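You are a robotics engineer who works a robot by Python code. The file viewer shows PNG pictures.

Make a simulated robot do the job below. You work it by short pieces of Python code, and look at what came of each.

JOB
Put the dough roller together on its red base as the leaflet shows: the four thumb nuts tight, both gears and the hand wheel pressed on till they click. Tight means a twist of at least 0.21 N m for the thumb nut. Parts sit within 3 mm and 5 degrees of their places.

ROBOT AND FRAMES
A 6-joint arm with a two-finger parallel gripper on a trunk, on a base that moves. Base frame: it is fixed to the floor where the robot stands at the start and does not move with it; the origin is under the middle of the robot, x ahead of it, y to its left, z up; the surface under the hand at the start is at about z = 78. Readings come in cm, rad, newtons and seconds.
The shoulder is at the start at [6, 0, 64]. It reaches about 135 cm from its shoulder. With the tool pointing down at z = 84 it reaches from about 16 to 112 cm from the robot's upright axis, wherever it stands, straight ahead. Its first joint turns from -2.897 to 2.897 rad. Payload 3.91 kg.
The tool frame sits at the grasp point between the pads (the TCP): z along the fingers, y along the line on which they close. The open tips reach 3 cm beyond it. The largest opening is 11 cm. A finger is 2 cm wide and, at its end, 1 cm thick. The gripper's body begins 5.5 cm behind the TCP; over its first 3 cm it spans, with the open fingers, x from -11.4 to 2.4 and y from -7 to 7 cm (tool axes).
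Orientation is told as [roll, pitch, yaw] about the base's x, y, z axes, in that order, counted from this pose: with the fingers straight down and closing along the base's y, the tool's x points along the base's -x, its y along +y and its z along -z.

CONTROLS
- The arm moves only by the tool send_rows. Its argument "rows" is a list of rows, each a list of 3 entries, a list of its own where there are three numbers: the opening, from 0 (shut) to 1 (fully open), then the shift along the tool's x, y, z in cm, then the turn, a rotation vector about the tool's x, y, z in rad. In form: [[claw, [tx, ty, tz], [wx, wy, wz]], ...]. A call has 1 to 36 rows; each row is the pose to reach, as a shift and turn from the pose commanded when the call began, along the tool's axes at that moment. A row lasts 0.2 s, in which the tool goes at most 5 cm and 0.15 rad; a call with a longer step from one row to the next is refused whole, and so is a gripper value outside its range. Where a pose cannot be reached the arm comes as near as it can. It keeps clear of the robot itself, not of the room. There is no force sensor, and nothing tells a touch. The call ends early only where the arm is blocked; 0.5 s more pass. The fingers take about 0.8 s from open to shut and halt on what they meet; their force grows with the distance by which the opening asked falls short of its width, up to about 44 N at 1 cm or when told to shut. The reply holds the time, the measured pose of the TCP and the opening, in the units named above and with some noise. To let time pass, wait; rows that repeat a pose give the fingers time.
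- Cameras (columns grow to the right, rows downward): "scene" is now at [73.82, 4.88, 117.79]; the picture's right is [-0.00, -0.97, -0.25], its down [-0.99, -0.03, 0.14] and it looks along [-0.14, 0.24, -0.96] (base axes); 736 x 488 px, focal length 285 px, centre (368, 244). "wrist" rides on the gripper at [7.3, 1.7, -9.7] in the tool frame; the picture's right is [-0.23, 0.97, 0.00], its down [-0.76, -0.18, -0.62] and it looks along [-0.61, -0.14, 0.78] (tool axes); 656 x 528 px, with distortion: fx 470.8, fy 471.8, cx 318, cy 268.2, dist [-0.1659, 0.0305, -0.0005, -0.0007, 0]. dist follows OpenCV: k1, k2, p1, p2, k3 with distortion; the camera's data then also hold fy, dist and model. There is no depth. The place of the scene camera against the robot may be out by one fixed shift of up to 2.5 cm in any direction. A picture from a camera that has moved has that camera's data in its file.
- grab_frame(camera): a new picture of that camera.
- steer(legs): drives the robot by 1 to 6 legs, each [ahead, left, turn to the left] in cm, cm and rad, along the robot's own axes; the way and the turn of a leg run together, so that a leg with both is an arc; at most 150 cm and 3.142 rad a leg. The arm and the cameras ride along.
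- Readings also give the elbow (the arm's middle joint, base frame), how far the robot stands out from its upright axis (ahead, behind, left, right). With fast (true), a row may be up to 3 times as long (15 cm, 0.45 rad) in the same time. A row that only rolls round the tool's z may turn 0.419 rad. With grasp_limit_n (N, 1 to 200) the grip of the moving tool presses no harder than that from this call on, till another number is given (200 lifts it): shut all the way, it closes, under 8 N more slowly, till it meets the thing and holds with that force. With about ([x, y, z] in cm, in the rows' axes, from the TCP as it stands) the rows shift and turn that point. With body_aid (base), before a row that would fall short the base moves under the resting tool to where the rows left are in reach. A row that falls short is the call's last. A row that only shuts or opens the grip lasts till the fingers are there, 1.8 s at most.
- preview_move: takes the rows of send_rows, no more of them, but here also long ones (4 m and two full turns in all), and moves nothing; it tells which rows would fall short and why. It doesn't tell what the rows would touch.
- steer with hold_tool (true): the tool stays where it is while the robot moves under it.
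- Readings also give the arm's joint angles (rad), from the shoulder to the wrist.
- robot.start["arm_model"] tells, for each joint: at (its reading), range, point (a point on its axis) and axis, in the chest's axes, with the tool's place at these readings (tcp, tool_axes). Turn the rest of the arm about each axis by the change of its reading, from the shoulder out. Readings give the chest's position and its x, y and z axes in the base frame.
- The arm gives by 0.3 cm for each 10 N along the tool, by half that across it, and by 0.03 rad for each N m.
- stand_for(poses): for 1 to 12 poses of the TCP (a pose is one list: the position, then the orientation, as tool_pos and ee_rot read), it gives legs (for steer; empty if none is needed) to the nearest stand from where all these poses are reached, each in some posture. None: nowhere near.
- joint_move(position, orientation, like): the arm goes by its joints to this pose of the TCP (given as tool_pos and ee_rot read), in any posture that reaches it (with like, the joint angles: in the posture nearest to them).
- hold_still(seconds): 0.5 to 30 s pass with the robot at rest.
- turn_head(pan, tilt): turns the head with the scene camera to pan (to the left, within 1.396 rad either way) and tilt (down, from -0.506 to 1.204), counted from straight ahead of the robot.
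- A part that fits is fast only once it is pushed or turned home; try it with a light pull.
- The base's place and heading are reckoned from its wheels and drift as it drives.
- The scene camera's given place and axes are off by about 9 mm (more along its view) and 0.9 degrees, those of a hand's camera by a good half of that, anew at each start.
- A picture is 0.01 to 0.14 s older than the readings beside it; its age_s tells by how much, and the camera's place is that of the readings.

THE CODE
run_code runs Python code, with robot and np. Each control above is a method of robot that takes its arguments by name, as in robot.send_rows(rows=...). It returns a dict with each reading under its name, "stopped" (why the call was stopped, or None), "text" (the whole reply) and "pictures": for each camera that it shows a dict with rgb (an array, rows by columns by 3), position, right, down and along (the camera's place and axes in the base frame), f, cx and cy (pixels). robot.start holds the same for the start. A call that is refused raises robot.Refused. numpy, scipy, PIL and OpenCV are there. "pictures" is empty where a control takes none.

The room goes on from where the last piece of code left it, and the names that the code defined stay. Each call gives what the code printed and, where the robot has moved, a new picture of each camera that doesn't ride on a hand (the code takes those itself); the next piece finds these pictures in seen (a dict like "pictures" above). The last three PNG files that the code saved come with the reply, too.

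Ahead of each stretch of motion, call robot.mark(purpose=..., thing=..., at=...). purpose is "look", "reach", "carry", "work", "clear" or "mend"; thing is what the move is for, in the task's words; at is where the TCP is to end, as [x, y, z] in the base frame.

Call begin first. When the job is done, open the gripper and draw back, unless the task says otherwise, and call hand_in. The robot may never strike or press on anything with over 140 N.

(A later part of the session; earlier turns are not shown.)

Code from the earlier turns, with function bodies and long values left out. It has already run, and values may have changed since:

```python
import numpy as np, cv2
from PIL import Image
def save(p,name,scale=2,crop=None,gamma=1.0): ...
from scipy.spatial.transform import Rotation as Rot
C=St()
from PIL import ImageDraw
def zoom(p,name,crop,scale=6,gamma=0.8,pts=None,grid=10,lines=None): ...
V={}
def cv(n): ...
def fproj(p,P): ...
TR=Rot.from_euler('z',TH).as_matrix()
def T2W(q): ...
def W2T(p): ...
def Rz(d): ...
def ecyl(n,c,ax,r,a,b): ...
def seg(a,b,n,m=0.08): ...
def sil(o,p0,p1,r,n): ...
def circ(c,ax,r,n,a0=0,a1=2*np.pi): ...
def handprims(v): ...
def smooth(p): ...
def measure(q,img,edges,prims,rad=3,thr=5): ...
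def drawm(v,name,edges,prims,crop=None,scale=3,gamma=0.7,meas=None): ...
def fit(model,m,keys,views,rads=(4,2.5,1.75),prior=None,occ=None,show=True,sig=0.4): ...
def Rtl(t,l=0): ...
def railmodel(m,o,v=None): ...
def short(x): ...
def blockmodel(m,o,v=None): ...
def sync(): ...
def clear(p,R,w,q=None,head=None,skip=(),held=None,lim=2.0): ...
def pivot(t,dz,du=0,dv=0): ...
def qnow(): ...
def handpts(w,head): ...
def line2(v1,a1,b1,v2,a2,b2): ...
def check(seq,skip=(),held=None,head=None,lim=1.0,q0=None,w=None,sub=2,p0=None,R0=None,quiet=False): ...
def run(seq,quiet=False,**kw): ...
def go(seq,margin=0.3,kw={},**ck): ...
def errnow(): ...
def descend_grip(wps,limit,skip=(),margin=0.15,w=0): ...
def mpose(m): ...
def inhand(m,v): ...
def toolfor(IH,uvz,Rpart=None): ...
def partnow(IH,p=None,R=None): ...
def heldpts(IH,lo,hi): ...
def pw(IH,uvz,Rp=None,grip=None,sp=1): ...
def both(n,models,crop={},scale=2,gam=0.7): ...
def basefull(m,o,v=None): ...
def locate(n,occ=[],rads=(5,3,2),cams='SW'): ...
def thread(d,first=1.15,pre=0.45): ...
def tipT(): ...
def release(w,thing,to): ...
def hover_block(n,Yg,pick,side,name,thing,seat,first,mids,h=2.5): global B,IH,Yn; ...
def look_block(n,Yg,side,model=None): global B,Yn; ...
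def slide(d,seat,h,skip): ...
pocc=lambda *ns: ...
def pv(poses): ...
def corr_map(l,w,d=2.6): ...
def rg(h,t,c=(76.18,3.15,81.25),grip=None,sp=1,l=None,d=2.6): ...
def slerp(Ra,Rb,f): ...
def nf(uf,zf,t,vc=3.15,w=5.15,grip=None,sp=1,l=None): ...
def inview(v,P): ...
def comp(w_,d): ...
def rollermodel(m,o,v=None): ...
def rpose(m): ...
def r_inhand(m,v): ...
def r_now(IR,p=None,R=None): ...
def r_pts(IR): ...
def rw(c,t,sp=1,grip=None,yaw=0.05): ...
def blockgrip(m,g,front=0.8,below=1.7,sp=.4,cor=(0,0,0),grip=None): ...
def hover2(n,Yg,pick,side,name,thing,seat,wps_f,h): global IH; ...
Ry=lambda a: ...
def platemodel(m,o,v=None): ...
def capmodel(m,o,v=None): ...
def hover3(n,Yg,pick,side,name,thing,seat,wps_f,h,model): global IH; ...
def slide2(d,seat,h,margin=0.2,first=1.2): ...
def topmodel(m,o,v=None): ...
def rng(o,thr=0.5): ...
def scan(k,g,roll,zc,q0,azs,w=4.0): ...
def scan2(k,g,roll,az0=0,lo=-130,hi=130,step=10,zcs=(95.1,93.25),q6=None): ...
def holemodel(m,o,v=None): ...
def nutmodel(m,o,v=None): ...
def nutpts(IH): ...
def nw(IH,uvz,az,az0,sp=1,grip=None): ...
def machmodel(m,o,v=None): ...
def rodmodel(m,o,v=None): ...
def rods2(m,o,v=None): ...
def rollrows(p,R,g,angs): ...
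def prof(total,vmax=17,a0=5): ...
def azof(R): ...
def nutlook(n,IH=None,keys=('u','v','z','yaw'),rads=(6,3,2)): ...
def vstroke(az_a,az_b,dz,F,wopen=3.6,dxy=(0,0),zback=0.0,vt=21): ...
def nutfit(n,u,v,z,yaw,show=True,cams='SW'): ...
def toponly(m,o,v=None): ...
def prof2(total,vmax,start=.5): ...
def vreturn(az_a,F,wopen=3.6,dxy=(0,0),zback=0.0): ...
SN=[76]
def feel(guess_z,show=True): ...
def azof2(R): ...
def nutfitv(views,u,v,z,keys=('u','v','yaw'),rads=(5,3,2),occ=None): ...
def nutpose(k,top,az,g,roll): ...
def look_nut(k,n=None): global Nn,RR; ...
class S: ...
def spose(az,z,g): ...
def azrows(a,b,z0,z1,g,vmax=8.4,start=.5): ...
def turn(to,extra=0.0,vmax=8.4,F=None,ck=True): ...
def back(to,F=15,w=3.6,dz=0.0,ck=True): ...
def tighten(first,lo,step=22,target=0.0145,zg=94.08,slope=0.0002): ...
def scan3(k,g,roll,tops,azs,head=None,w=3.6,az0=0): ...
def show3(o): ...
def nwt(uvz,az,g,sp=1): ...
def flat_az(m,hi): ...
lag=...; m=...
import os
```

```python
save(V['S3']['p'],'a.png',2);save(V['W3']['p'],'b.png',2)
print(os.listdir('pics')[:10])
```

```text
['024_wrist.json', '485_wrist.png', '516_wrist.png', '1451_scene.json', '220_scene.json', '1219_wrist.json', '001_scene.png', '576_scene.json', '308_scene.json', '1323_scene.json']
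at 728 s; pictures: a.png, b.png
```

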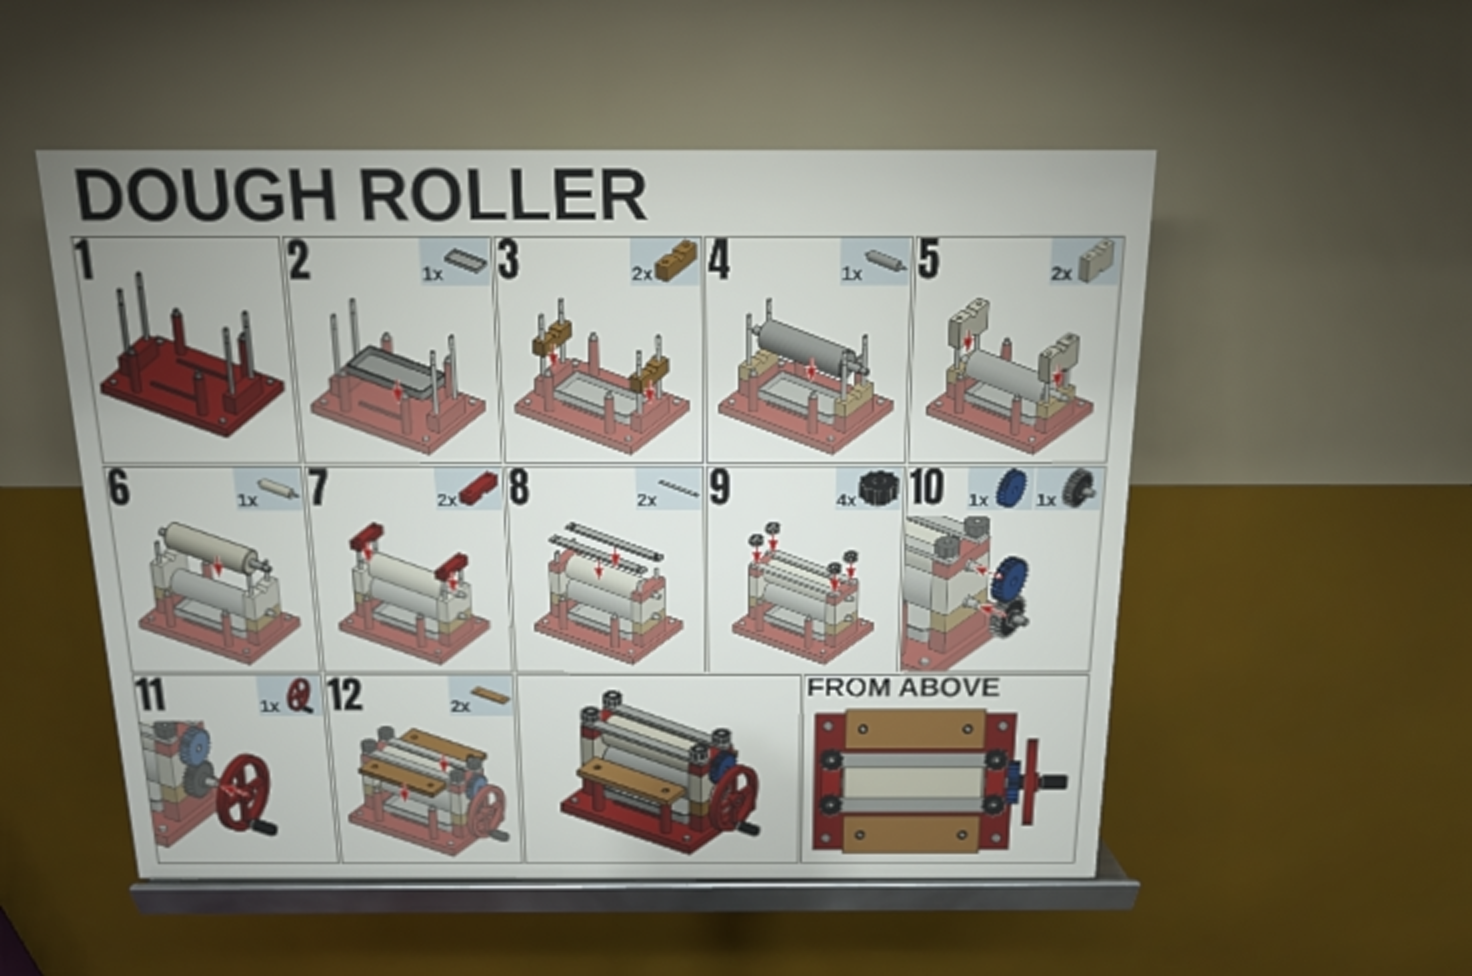

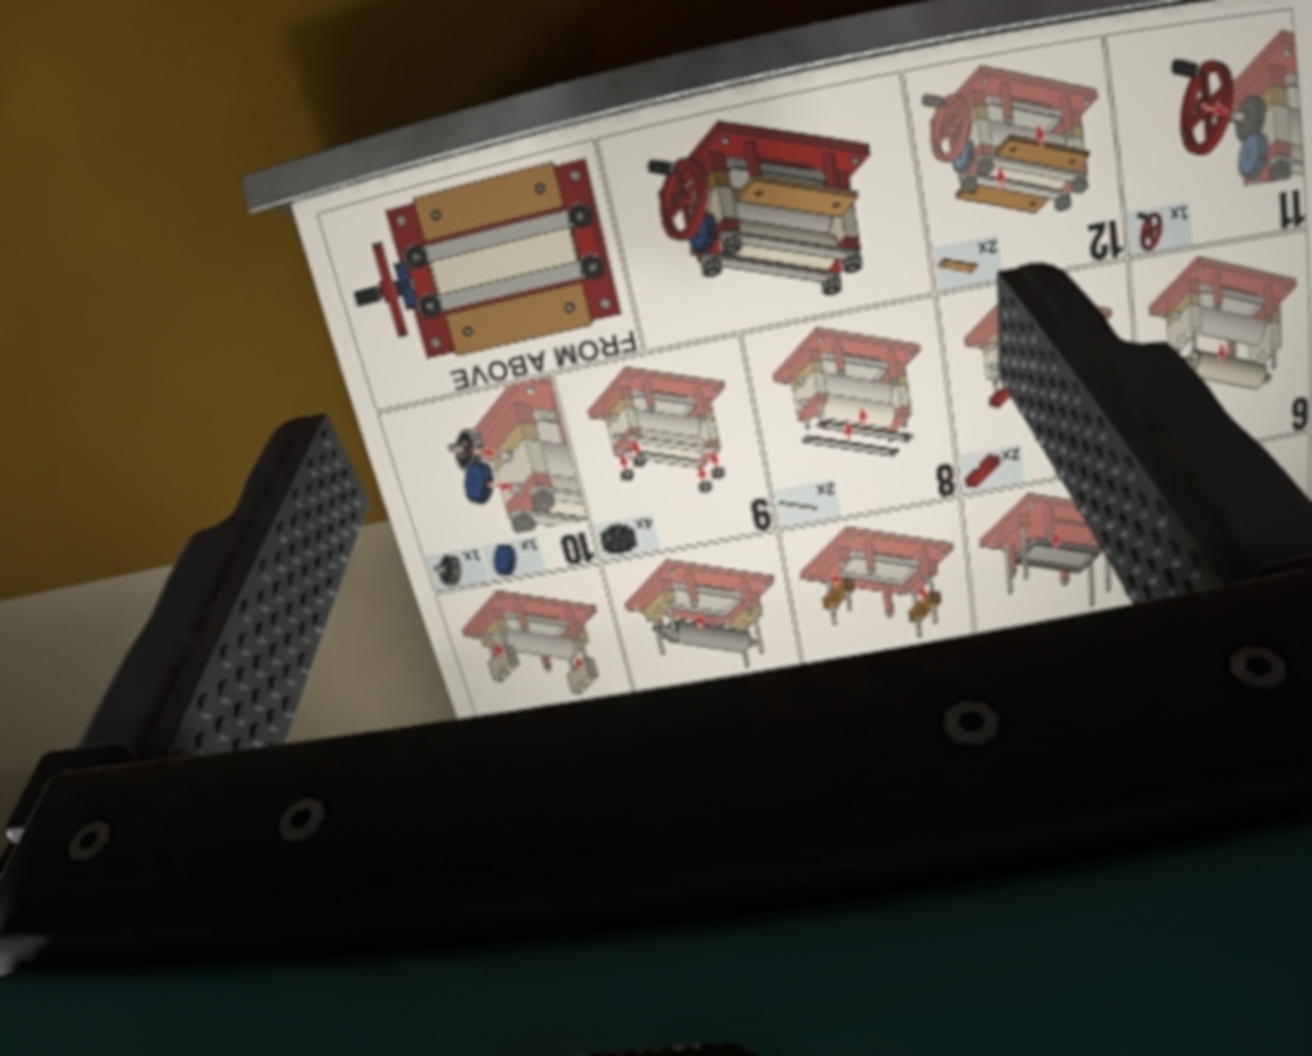

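```python
def bestviews(P,k=10):
    out=[]
    for v in V:
        try: r=inview(v,T2W(P))[0]
        except Exception as e: continue
        if r:
            q=cv(v);f=q.get('f',q.get('fx'));d=T2W(P)-q['position'];dist=np.linalg.norm(d);out.append((round(f/dist,1),v,r[:2],np.round(TR.T@d/dist,2).tolist()))
    return sorted(out,reverse=True)[:k]
for nm,P in (('blue',(52.66,-14.93,80.2)),('black',(77.07,-14.41,81)),('wheel',(74.28,-25.88,80.5)),('pinU',(68.56,28.6,90)),('pinL',(68.56,28.6,85))):
    print(nm);[print('  ',a) for a in bestviews(P,14)]
```

```text
blue
   (np.float64(65.0), 'S83', (379, 69), [0.03, 0.35, -0.94])
   (np.float64(64.3), 'S84', (377, 81), [0.03, 0.32, -0.95])
   (np.float64(37.5), 'S48', (663, 302), [-0.0, -0.71, -0.71])
   (np.float64(28.3), 'W58', (536, 215), [-0.29, 0.52, -0.8])
   (np.float64(28.3), 'W57', (536, 216), [-0.29, 0.52, -0.8])
   (np.float64(24.7), 'W48', (214, 255), [0.9, -0.34, -0.26])
   (np.float64(24.0), 'W84', (327, 295), [0.14, 0.86, -0.5])
   (np.float64(24.0), 'W83', (327, 298), [0.14, 0.86, -0.49])
   (np.float64(22.4), 'W45', (119, 273), [0.82, -0.52, -0.24])
   (np.float64(16.3), 'S103', (161, 64), [0.04, 0.94, -0.33])
   (np.float64(16.1), 'W103', (485, 150), [0.38, 0.92, 0.04])
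   (np.float64(15.6), 'W102', (477, 107), [0.4, 0.92, -0.05])
   (np.float64(14.9), 'S102', (193, 108), [0.07, 0.9, -0.43])
   (np.float64(7.4), 'W147', (207, 219), [-0.19, -0.94, -0.28])
black
   (np.float64(29.7), 'S34', (649, 317), [0.69, -0.04, -0.72])
   (np.float64(24.6), 'W34', (132, 218), [0.51, 0.81, -0.31])
   (np.float64(23.8), 'S33', (564, 299), [0.55, 0.03, -0.83])
   (np.float64(22.8), 'W33', (133, 152), [0.45, 0.78, -0.43])
   (np.float64(14.0), 'W62', (185, 525), [0.84, -0.41, -0.35])
   (np.float64(11.8), 'W134', (579, 244), [0.97, 0.23, -0.08])
   (np.float64(11.2), 'W133', (564, 195), [0.96, 0.22, -0.18])
   (np.float64(11.1), 'W48', (326, 317), [0.98, -0.14, -0.1])
   (np.float64(10.9), 'W45', (278, 326), [0.97, -0.24, -0.1])
   (np.float64(10.6), 'W38', (170, 288), [0.9, -0.43, -0.11])
   (np.float64(10.5), 'W103', (238, 202), [0.79, 0.61, 0.04])
   (np.float64(10.4), 'W37', (169, 256), [0.89, -0.43, -0.18])
   (np.float64(10.2), 'W102', (240, 175), [0.79, 0.61, -0.01])
   (np.float64(9.1), 'W0', (320, 154), [0.39, -0.16, -0.91])
wheel
   (np.float64(13.0), 'W134', (431, 264), [0.99, -0.06, -0.1])
   (np.float64(12.9), 'W103', (141, 224), [0.9, 0.44, 0.04])
   (np.float64(12.6), 'W102', (143, 189), [0.9, 0.44, -0.03])
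   (np.float64(12.4), 'W62', (17, 500), [0.67, -0.67, -0.32])
   (np.float64(12.3), 'W133', (423, 214), [0.98, -0.06, -0.21])
   (np.float64(12.1), 'S103', (659, 23), [0.94, 0.23, -0.23])
   (np.float64(11.4), 'S102', (609, 64), [0.91, 0.25, -0.32])
   (np.float64(11.0), 'W48', (194, 331), [0.91, -0.41, -0.11])
   (np.float64(10.5), 'W45', (149, 339), [0.87, -0.49, -0.11])
   (np.float64(9.7), 'W38', (47, 302), [0.77, -0.63, -0.11])
   (np.float64(9.5), 'W37', (48, 271), [0.76, -0.63, -0.17])
   (np.float64(8.7), 'W0', (215, 168), [0.33, -0.36, -0.87])
   (np.float64(6.8), 'S0', (620, 184), [-0.03, -0.44, -0.9])
   (np.float64(6.4), 'W147', (361, 214), [0.13, -0.96, -0.24])
pinU
   (np.float64(105.4), 'W13', (182, 54), [0.3, 0.16, -0.94])
   (np.float64(96.7), 'W12', (202, 43), [0.27, 0.15, -0.95])
   (np.float64(85.2), 'W14', (172, 1), [0.31, 0.02, -0.95])
   (np.float64(65.3), 'W17', (102, 31), [0.54, 0.03, -0.84])
   (np.float64(64.9), 'W16', (105, 27), [0.53, 0.03, -0.84])
   (np.float64(56.2), 'S40', (571, 414), [-0.21, -0.51, -0.83])
   (np.float64(50.6), 'W25', (403, 95), [0.27, -0.09, -0.96])
   (np.float64(50.3), 'W24', (404, 96), [0.27, -0.1, -0.96])
   (np.float64(39.4), 'W106', (222, 47), [0.96, 0.07, -0.26])
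   (np.float64(39.0), 'S50', (477, 284), [0.05, -0.35, -0.94])
   (np.float64(36.0), 'W105', (180, 19), [0.9, -0.3, -0.33])
   (np.float64(34.1), 'W130', (182, 99), [0.74, -0.65, -0.19])
   (np.float64(34.0), 'W132', (180, 100), [0.74, -0.64, -0.18])
   (np.float64(33.9), 'W128', (181, 100), [0.73, -0.66, -0.18])
pinL
   (np.float64(33.2), 'W25', (396, 146), [0.18, -0.06, -0.98])
   (np.float64(33.1), 'W24', (397, 147), [0.18, -0.06, -0.98])
   (np.float64(29.6), 'S40', (458, 366), [-0.11, -0.27, -0.96])
   (np.float64(26.3), 'W40', (253, 129), [0.89, -0.22, -0.4])
   (np.float64(23.6), 'S23', (307, 67), [0.54, -0.18, -0.82])
   (np.float64(23.5), 'S50', (432, 290), [0.03, -0.21, -0.98])
   (np.float64(22.1), 'W50', (264, 100), [0.83, -0.17, -0.53])
   (np.float64(22.1), 'W147', (357, 5), [0.18, -0.78, -0.6])
   (np.float64(22.1), 'W145', (358, 1), [0.18, -0.77, -0.61])
   (np.float64(22.0), 'W148', (238, 29), [0.8, -0.09, -0.6])
   (np.float64(22.0), 'W146', (359, 5), [0.18, -0.78, -0.61])
   (np.float64(22.0), 'W144', (359, 2), [0.18, -0.77, -0.61])
   (np.float64(21.9), 'W143', (357, 2), [0.18, -0.77, -0.61])
   (np.float64(21.6), 'W149', (261, 35), [0.76, -0.27, -0.59])
at 728 s; pictures: none, as the robot has not moved
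```

```python
def tile(items,name,gamma=.75,W=1500):
    ims=[]
    for v,crop,sc in items:
        zoom(V[v]['p'],'w.png',crop,sc,gamma,grid=20);im=Image.open('w.png').copy();ImageDraw.Draw(im).text((im.width-40,im.height-14),v,fill=(255,255,0));ims.append(im)
    x=y=h=0;pos=[]
    for im in ims:
        if x+im.width>W: x=0;y+=h;h=0
        pos.append((x,y));x+=im.width;h=max(h,im.height)
    out=Image.new('RGB',(W,y+h))
    for im,p_ in zip(ims,pos): out.paste(im,p_)
    out.save(name)
tile([('S83',(150,0,600,290),1.6),('S48',(500,170,736,440),2.5),('W84',(240,220,420,380),4),('W48',(130,200,300,330),4)],'a.png')
tile([('S34',(520,200,736,440),3),('W34',(40,140,230,300),4),('S33',(460,200,680,400),3),('W134',(520,200,640,290),6)],'b.png')
tile([('W134',(330,200,540,310),5),('W103',(50,150,290,270),5),('W0',(150,100,370,230),4),('S0',(560,130,690,240),4)],'c.png')
```

```text
at 728 s; pictures: b.png, w.png, c.png
```

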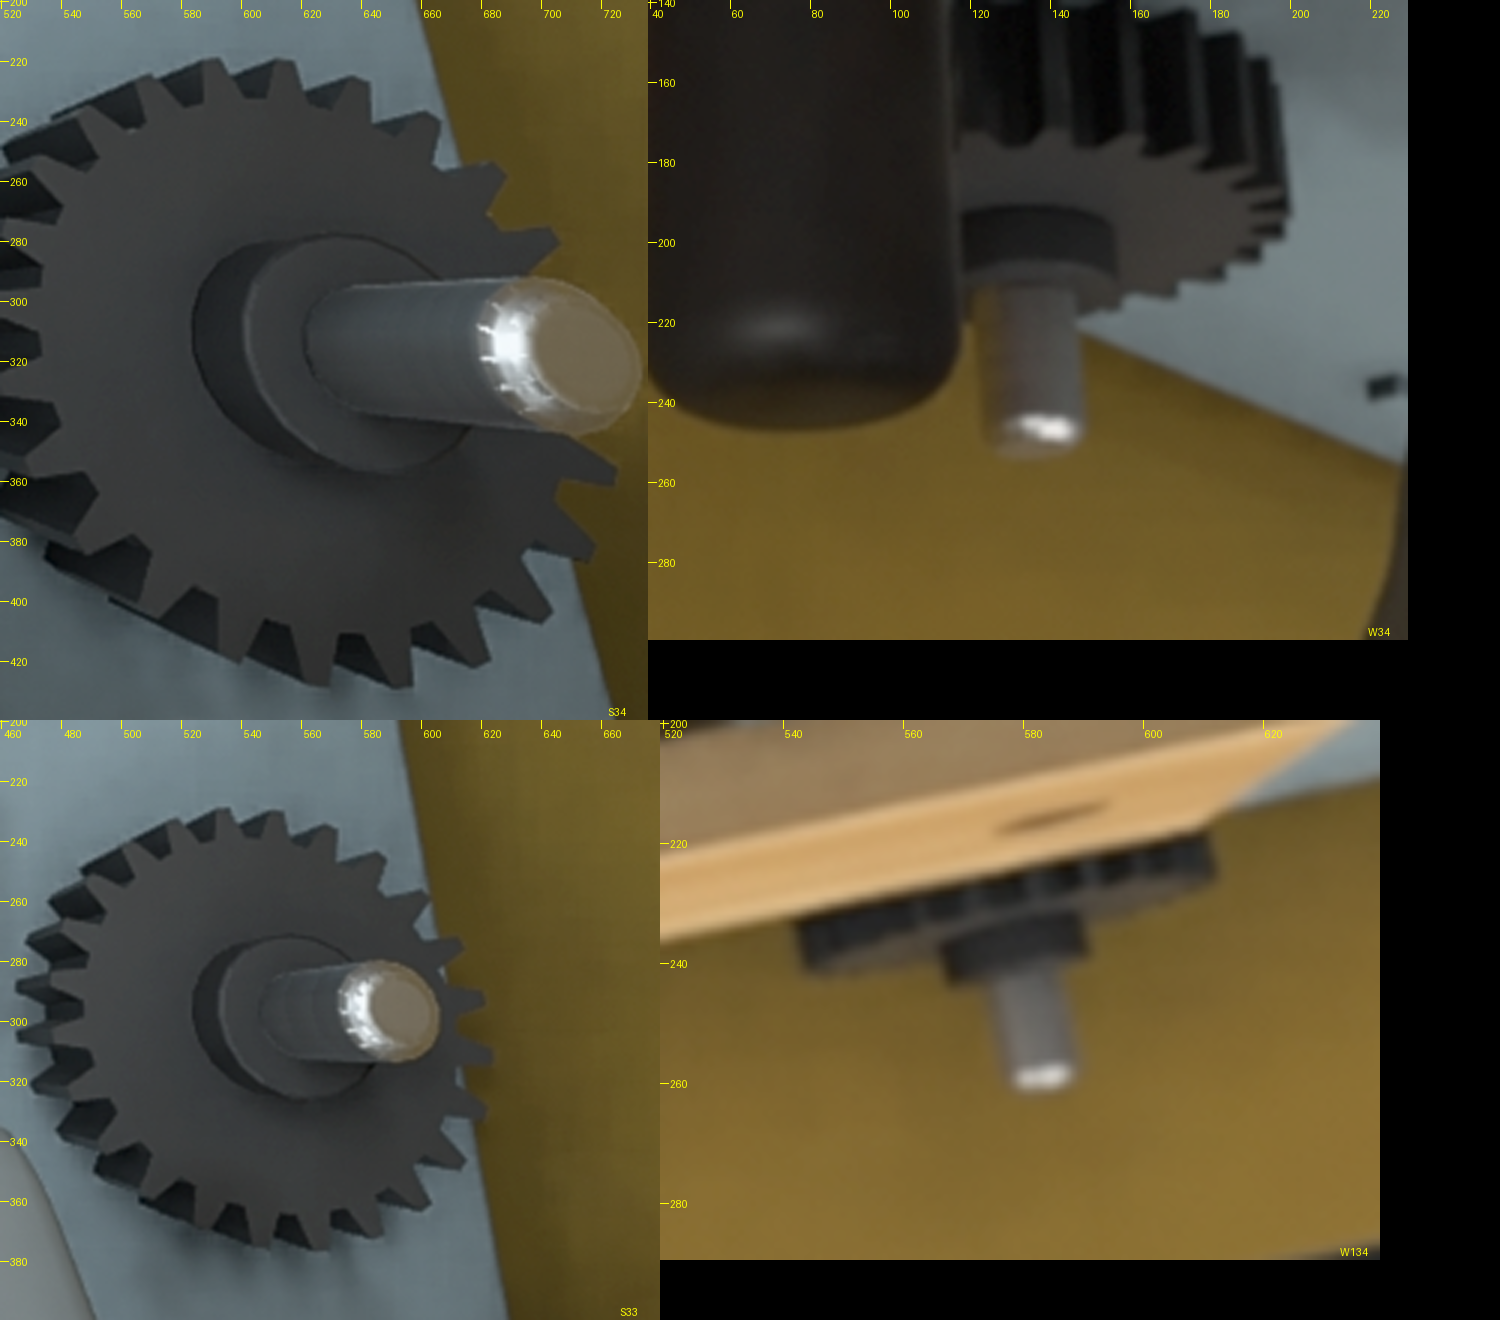

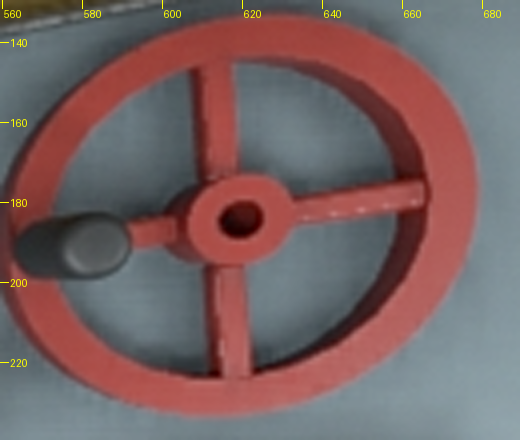

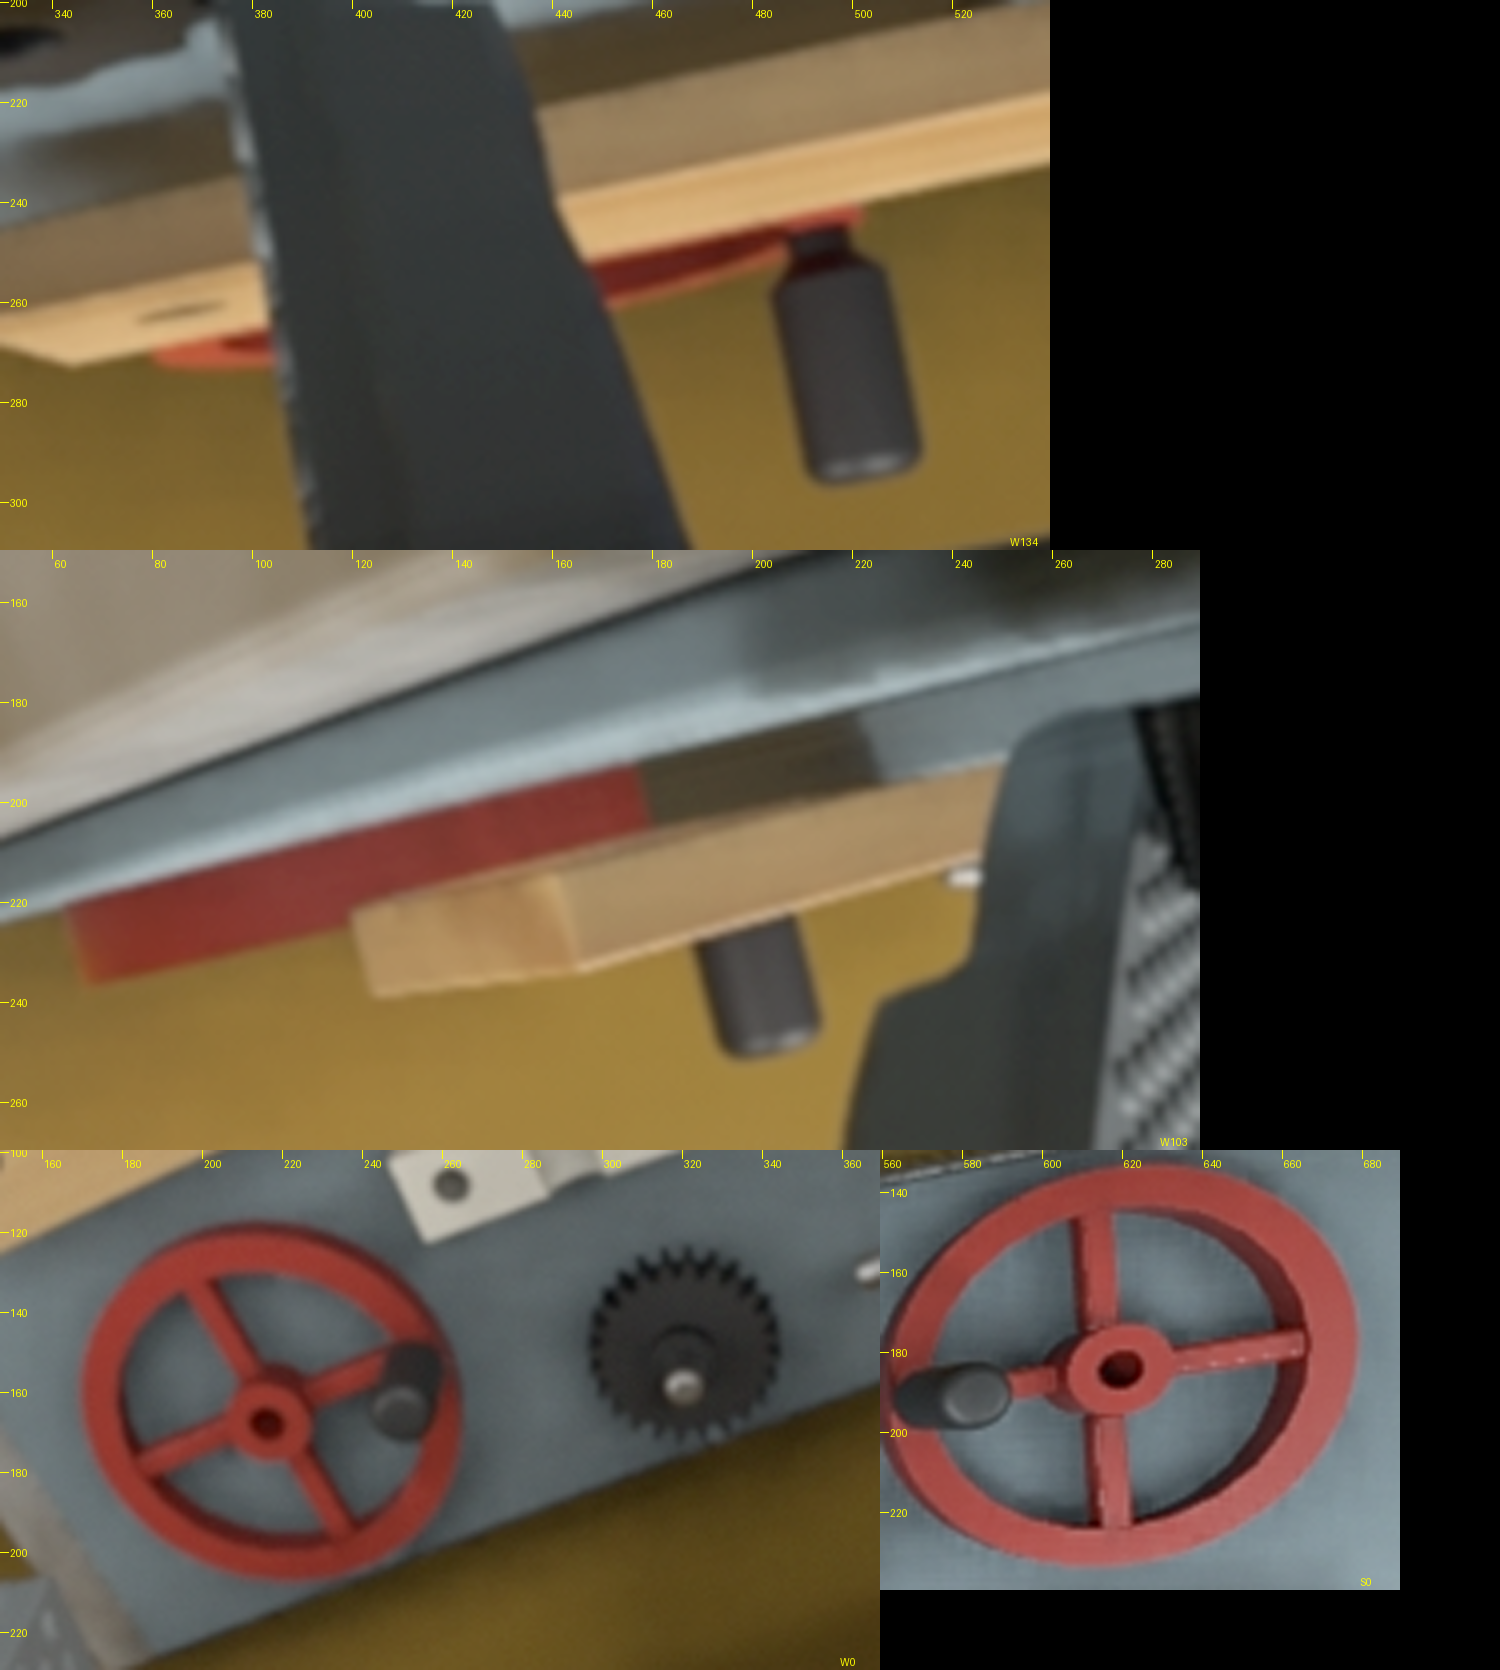

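View /workdir/runs/start0/a.png

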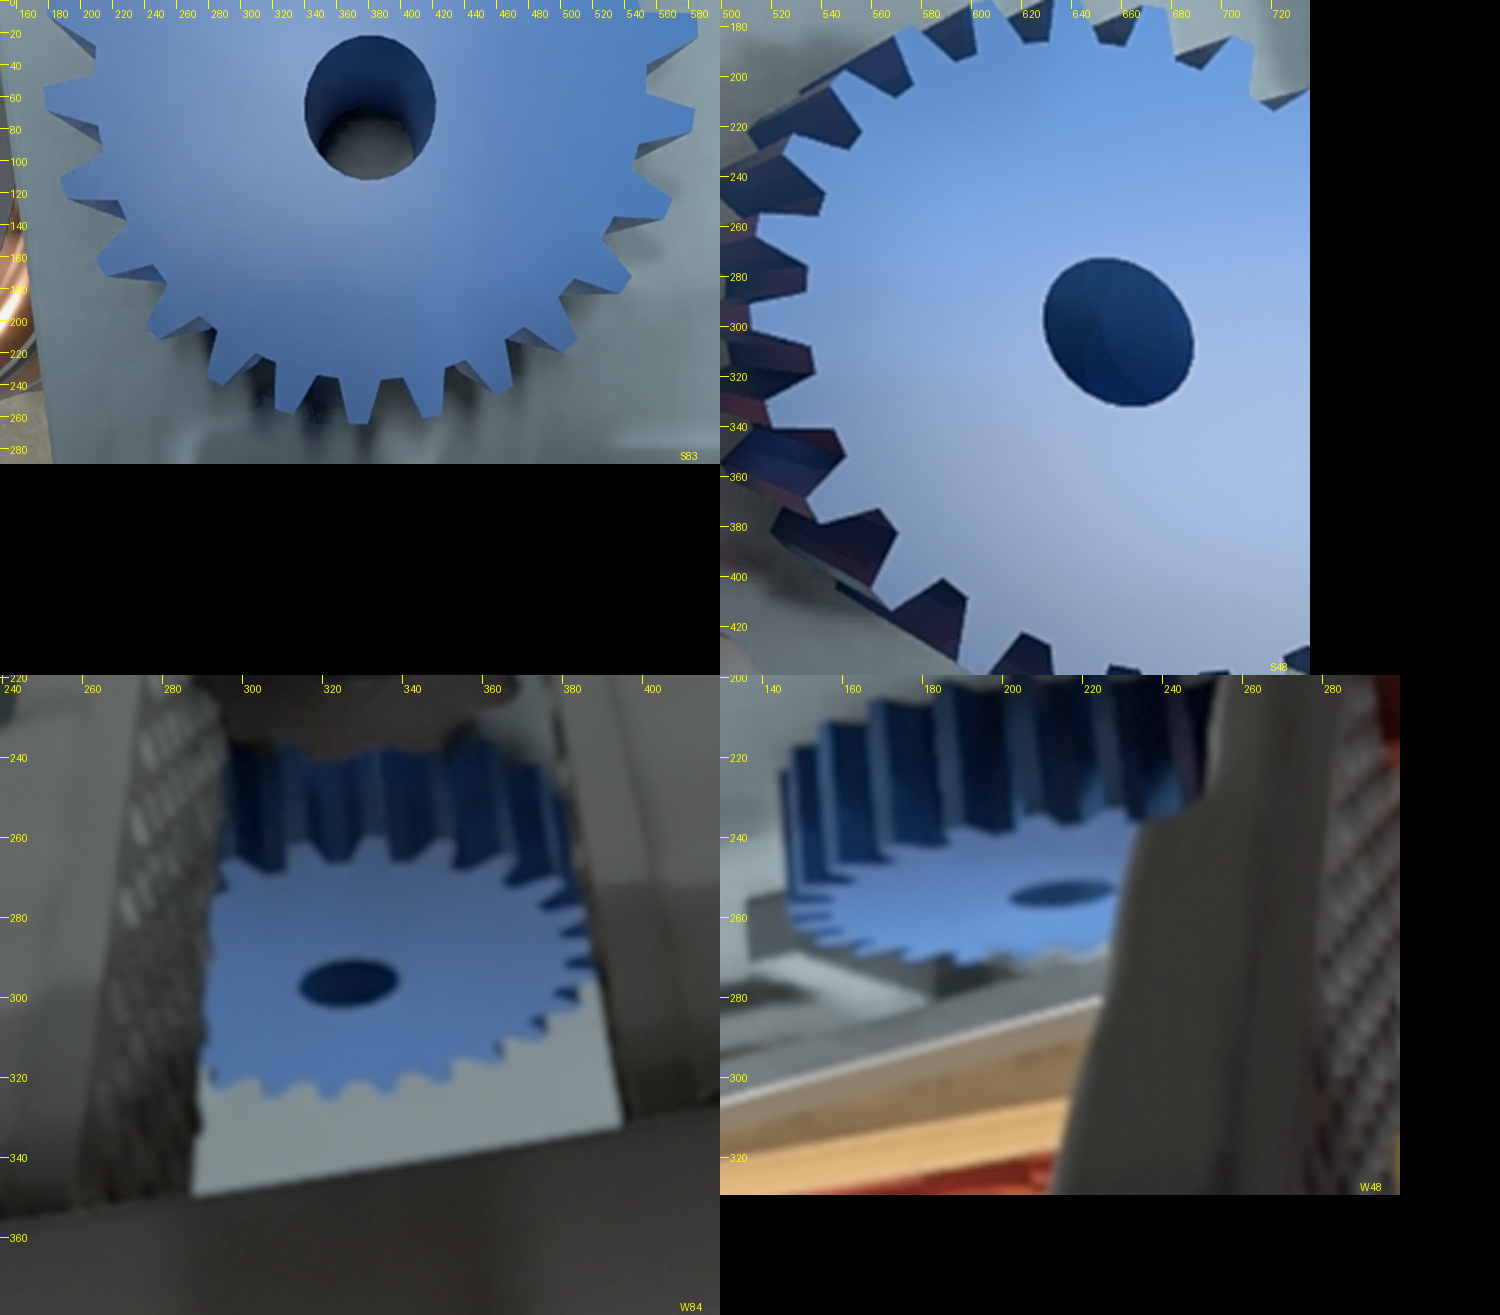

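```python
def gpose(m): return T2W((m['u'],m['v'],m['z'])),TR@Rot.from_euler('ZYX',[m.get('yaw',0),m.get('pit',0),m.get('rol',0)],degrees=True).as_matrix()@Rz(m['ph'])
def gearmodel(m,o,v=None):
    c,R=gpose(m);f=lambda r,a,z=0:c+R@np.array([r*np.cos(np.radians(a)),r*np.sin(np.radians(a)),z]);n=R[:,2]
    ro,ri,h=m['ro'],m['ri'],m['h'];at,ar=m['at'],m['ar'];E_=[];pr=[('c',c-n*0.0,c-n*h,ri+0.04)]
    for z in ((0,-h) if m.get('both') else (0,)):
        for k in range(24):
            a=15*k;E_+=[seg(f(ro,a-at,z),f(ro,a+at,z),1,.5),seg(f(ro,a+at,z),f(ri,a+ar,z),1,.5),seg(f(ri,a+ar,z),f(ri,a+15-ar,z),1,.5),seg(f(ri,a+15-ar,z),f(ro,a+15-at,z),1,.5)]
    for k in range(24):
        Rk=R@Rz(15*k);pr.append(('b',f((ro+ri)/2-.1,15*k,-h/2),Rk,((ro-ri)/2+.1,0.13,h/2)))
    if m.get('hub'):
        E_+=[circ(c+n*m['hh'],n,m['hr'],24),circ(c+n*m['sh'],n,m['sr']*.75,12)]+sil(o,c+n*(m['hh']+.05),c+n*(m['sh']-.2),m['sr'],8)+sil(o,c+n*.05,c+n*(m['hh']-.02),m['hr'],3)
        pr+=[('c',c-n*.1,c+n*m['hh'],m['hr']),('c',c,c+n*m['sh'],m['sr'])]
        if m.get('both'): E_.append(circ(c-n*h,n,m['r'],24))
    else:
        E_.append(circ(c,n,m['r'],24))
        if m.get('both'): E_.append(circ(c-n*h,n,m['r'],24))
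    return E_,pr
def score(model,m,views,occ=[]):
    sc=0
    for vv in views:
        q=cv(vv);e,pr=model(m,q['position'],vv);M=measure(q,smooth(V[vv]['p']),e,pr+handprims(vv)+occ,1.5)
        if len(M[0]):
            P=np.concatenate([a[0] for a in e])[M[0]];r=((fproj(q,P)-M[1])*M[2]).sum(1);sc+=np.exp(-r**2/2).sum()
    return sc
def gearfit(m0,keys,views,phs=(0,3.75,7.5,11.25),rads=(5,3,2),occ=[],prior=None):
    out=[]
    for ph in phs:
        m=fit(gearmodel,dict(m0,ph=m0['ph']+ph),keys,views,rads=rads,show=False,occ=occ,prior=prior);out.append((score(gearmodel,m,views,occ),m))
    out.sort(key=lambda a:-a[0]);m=out[0][1];print({k:round(float(m[k]),3) for k in keys},[round(a[0]) for a in out]);return m
GB=dict(u=52.66,v=-14.93,z=80.21,ph=0,ro=2.7,ri=2.27,h=1.4,at=2.0,ar=4.6,r=.55)
GB=gearfit(GB,['u','v','ph'],['S83'],rads=(10,6,3))
GB=fit(gearmodel,GB,['u','v','z','ph','ro','ri','at','ar','r'],['S83','S84','S48','W84','W48','S133','W133'],rads=(6,4,2))
q=cv('S83');e,pr=gearmodel(GB,q['position']);drawm('S83','a.png',e,pr,crop=(150,0,600,290),scale=2)
GK=dict(GB,u=77.07,v=-14.41,z=80.2,ph=0,hub=1,hh=.6,hr=.9,sh=2.12,sr=.47)
GK=gearfit(GK,['u','v','ph'],['S33','S34'],rads=(8,5,3))
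GK=fit(gearmodel,GK,['u','v','z','ph','ro','ri','hh','hr','sh','sr'],['S33','S34','W33','W34','W133','W134'],rads=(5,3,2))
q=cv('S34');e,pr=gearmodel(GK,q['position']);drawm('S34','b.png',e,pr,crop=(500,200,736,440),scale=3)
q=cv('W34');e,pr=gearmodel(GK,q['position']);drawm('W34','c.png',e,pr,crop=(60,120,230,280),scale=4)
```

```text
{'u': 52.677, 'v': -14.905, 'ph': 13.042} [40, 40, 32, 31]
{'u': (52.672, 0.001), 'v': (-14.885, 0.002), 'z': (80.153, 0.002), 'ph': (13.1, 0.041), 'ro': (2.694, 0.003), 'ri': (2.274, 0.003), 'at': (2.122, 0.633), 'ar': (4.7, 0.776), 'r': (0.544, 0.002)} [('S83', 81, 0.21), ('S84', 54, 1.06), ('S48', 90, 0.27), ('W84', 70, 1.4), ('W48', 60, 0.54), ('S133', 18, 1.31), ('W133', 33, 0.42)]
{'u': 77.052, 'v': -14.367, 'ph': 4.929} [211, 211, 211, 103]
{'u': (77.043, 0.004), 'v': (-14.367, 0.002), 'z': (80.216, 0.004), 'ph': (4.903, 0.066), 'ro': (2.678, 0.004), 'ri': (2.266, 0.004), 'hh': (0.561, 0.008), 'hr': (0.921, 0.005), 'sh': (2.119, 0.008), 'sr': (0.501, 0.003)} [('S33', 138, 0.21), ('S34', 129, 0.22), ('W33', 106, 0.58), ('W34', 79, 0.33), ('W133', 124, 0.57), ('W134', 134, 0.53)]
at 728 s; pictures: a.png, b.png, c.png
```

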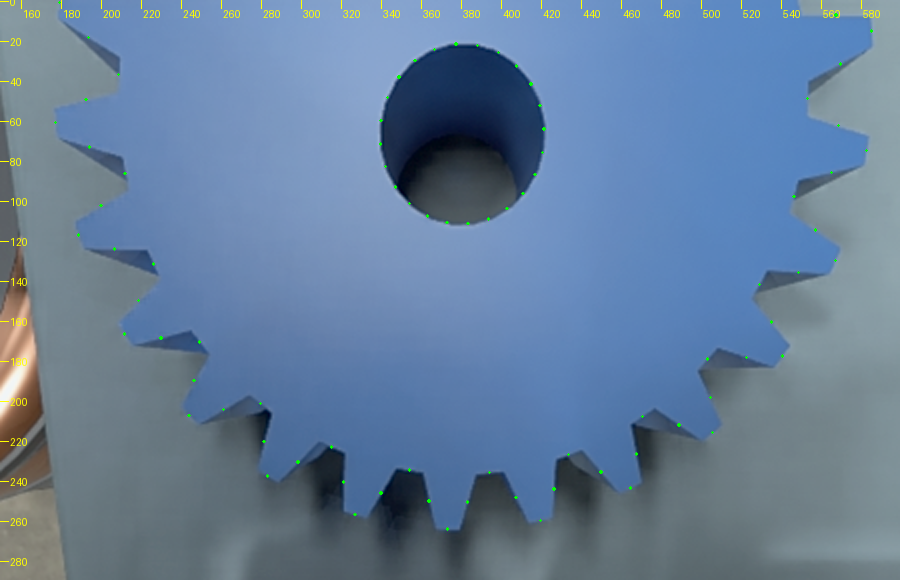

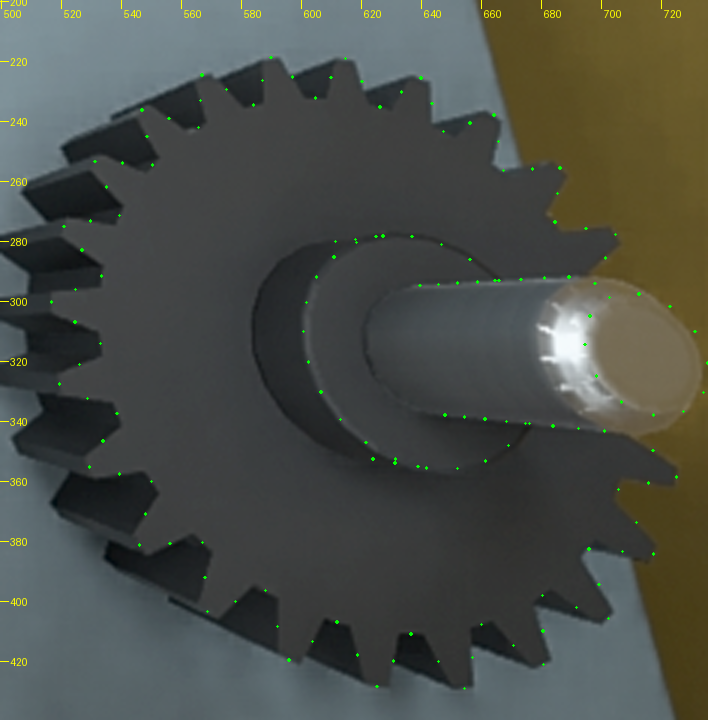

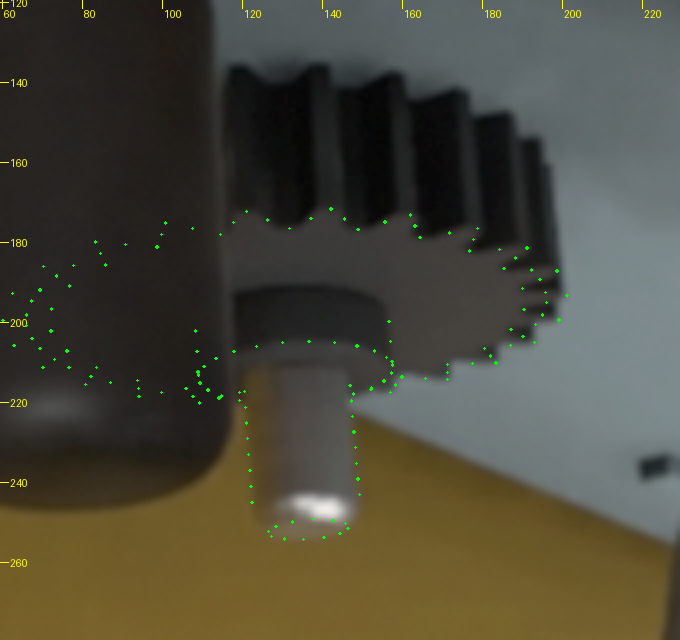

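```python
def pinmodel(m,o,v=None):
    ax=-TR[:,1];c=T2W((m['u'],m['v'],m['z']))   # c: end face centre
    E_=sil(o,c-ax*(m['L']-.05),c-ax*.2,m['r'],14)+[circ(c,ax,m['rt'],16),circ(c-ax*m['L'],ax,m['R'],20)]
    return E_,[('c',c-ax*m['L'],c-ax*.1,m['r']-.01),('c',c-ax*(m['L']+3),c-ax*m['L'],m['R'])]
ecyl('nutNR',(65.74,30.96),2,1.46,92.3,94.1)
fr=pocc('brR','whR','capR','barN','barF','pedR')+[('c',T2W((a,30.95,92.3)),T2W((a,30.95,94.2)),1.6) for a in (65.74,71.35)]
PU=dict(u=68.56,v=28.13,z=90.0,r=.5,rt=.38,L=1.4,R=.7)
vs=['S139','S146','S147','S148','S149','S150','W148','W149','W150','W130','W128','W106','S135','W135']
PU=fit(pinmodel,PU,['u','v','z','r','rt','L','R'],vs,occ=fr,rads=(5,3,2))
PL=dict(PU,z=84.98)
up=pinmodel(PU,np.zeros(3))[1]
vs2=['S139','S146','S147','S148','S149','S150','W148','W149','W150','S50','W50','S40','W40','W25']
PL=fit(pinmodel,PL,['u','v','z'],vs2[9:],occ=pocc('brR','pedR'),rads=(5,3,2))
for v_,f_,cr,sc in (('S150','a.png',(340,240,480,380),6),('W148','b.png',(150,0,330,220),5),('W149','c.png',(150,0,330,220),5)):
    o=cv(v_)['position'];e1,p1_=pinmodel(PU,o);e2,p2_=pinmodel(PL,o);drawm(v_,f_,e1+e2,p1_+p2_+fr,crop=cr,scale=sc)
```

```text
{'u': (68.494, 0.003), 'v': (28.295, 0.004), 'z': (89.951, 0.004), 'r': (0.487, 0.002), 'rt': (0.261, 0.009), 'L': (1.35, 0.006), 'R': (0.663, 0.011)} [('S139', 55, 0.28), ('S146', 53, 0.68), ('S147', 59, 1.01), ('S148', 32, 0.96), ('S149', 37, 0.32), ('S150', 51, 0.26), ('W148', 29, 0.7), ('W149', 9, 0.52), ('W150', 0, None), ('W130', 0, None), ('W128', 0, None), ('W106', 54, 0.49), ('S135', 0, None), ('W135', 42, 1.24)]
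{'u': (68.356, 0.007), 'v': (28.24, 0.009), 'z': (84.976, 0.01)} [('S50', 8, 0.55), ('W50', 10, 0.86), ('S40', 23, 0.42), ('W40', 20, 0.13), ('W25', 1, 1.62)]
at 728 s; pictures: a.png, b.png, c.png
```

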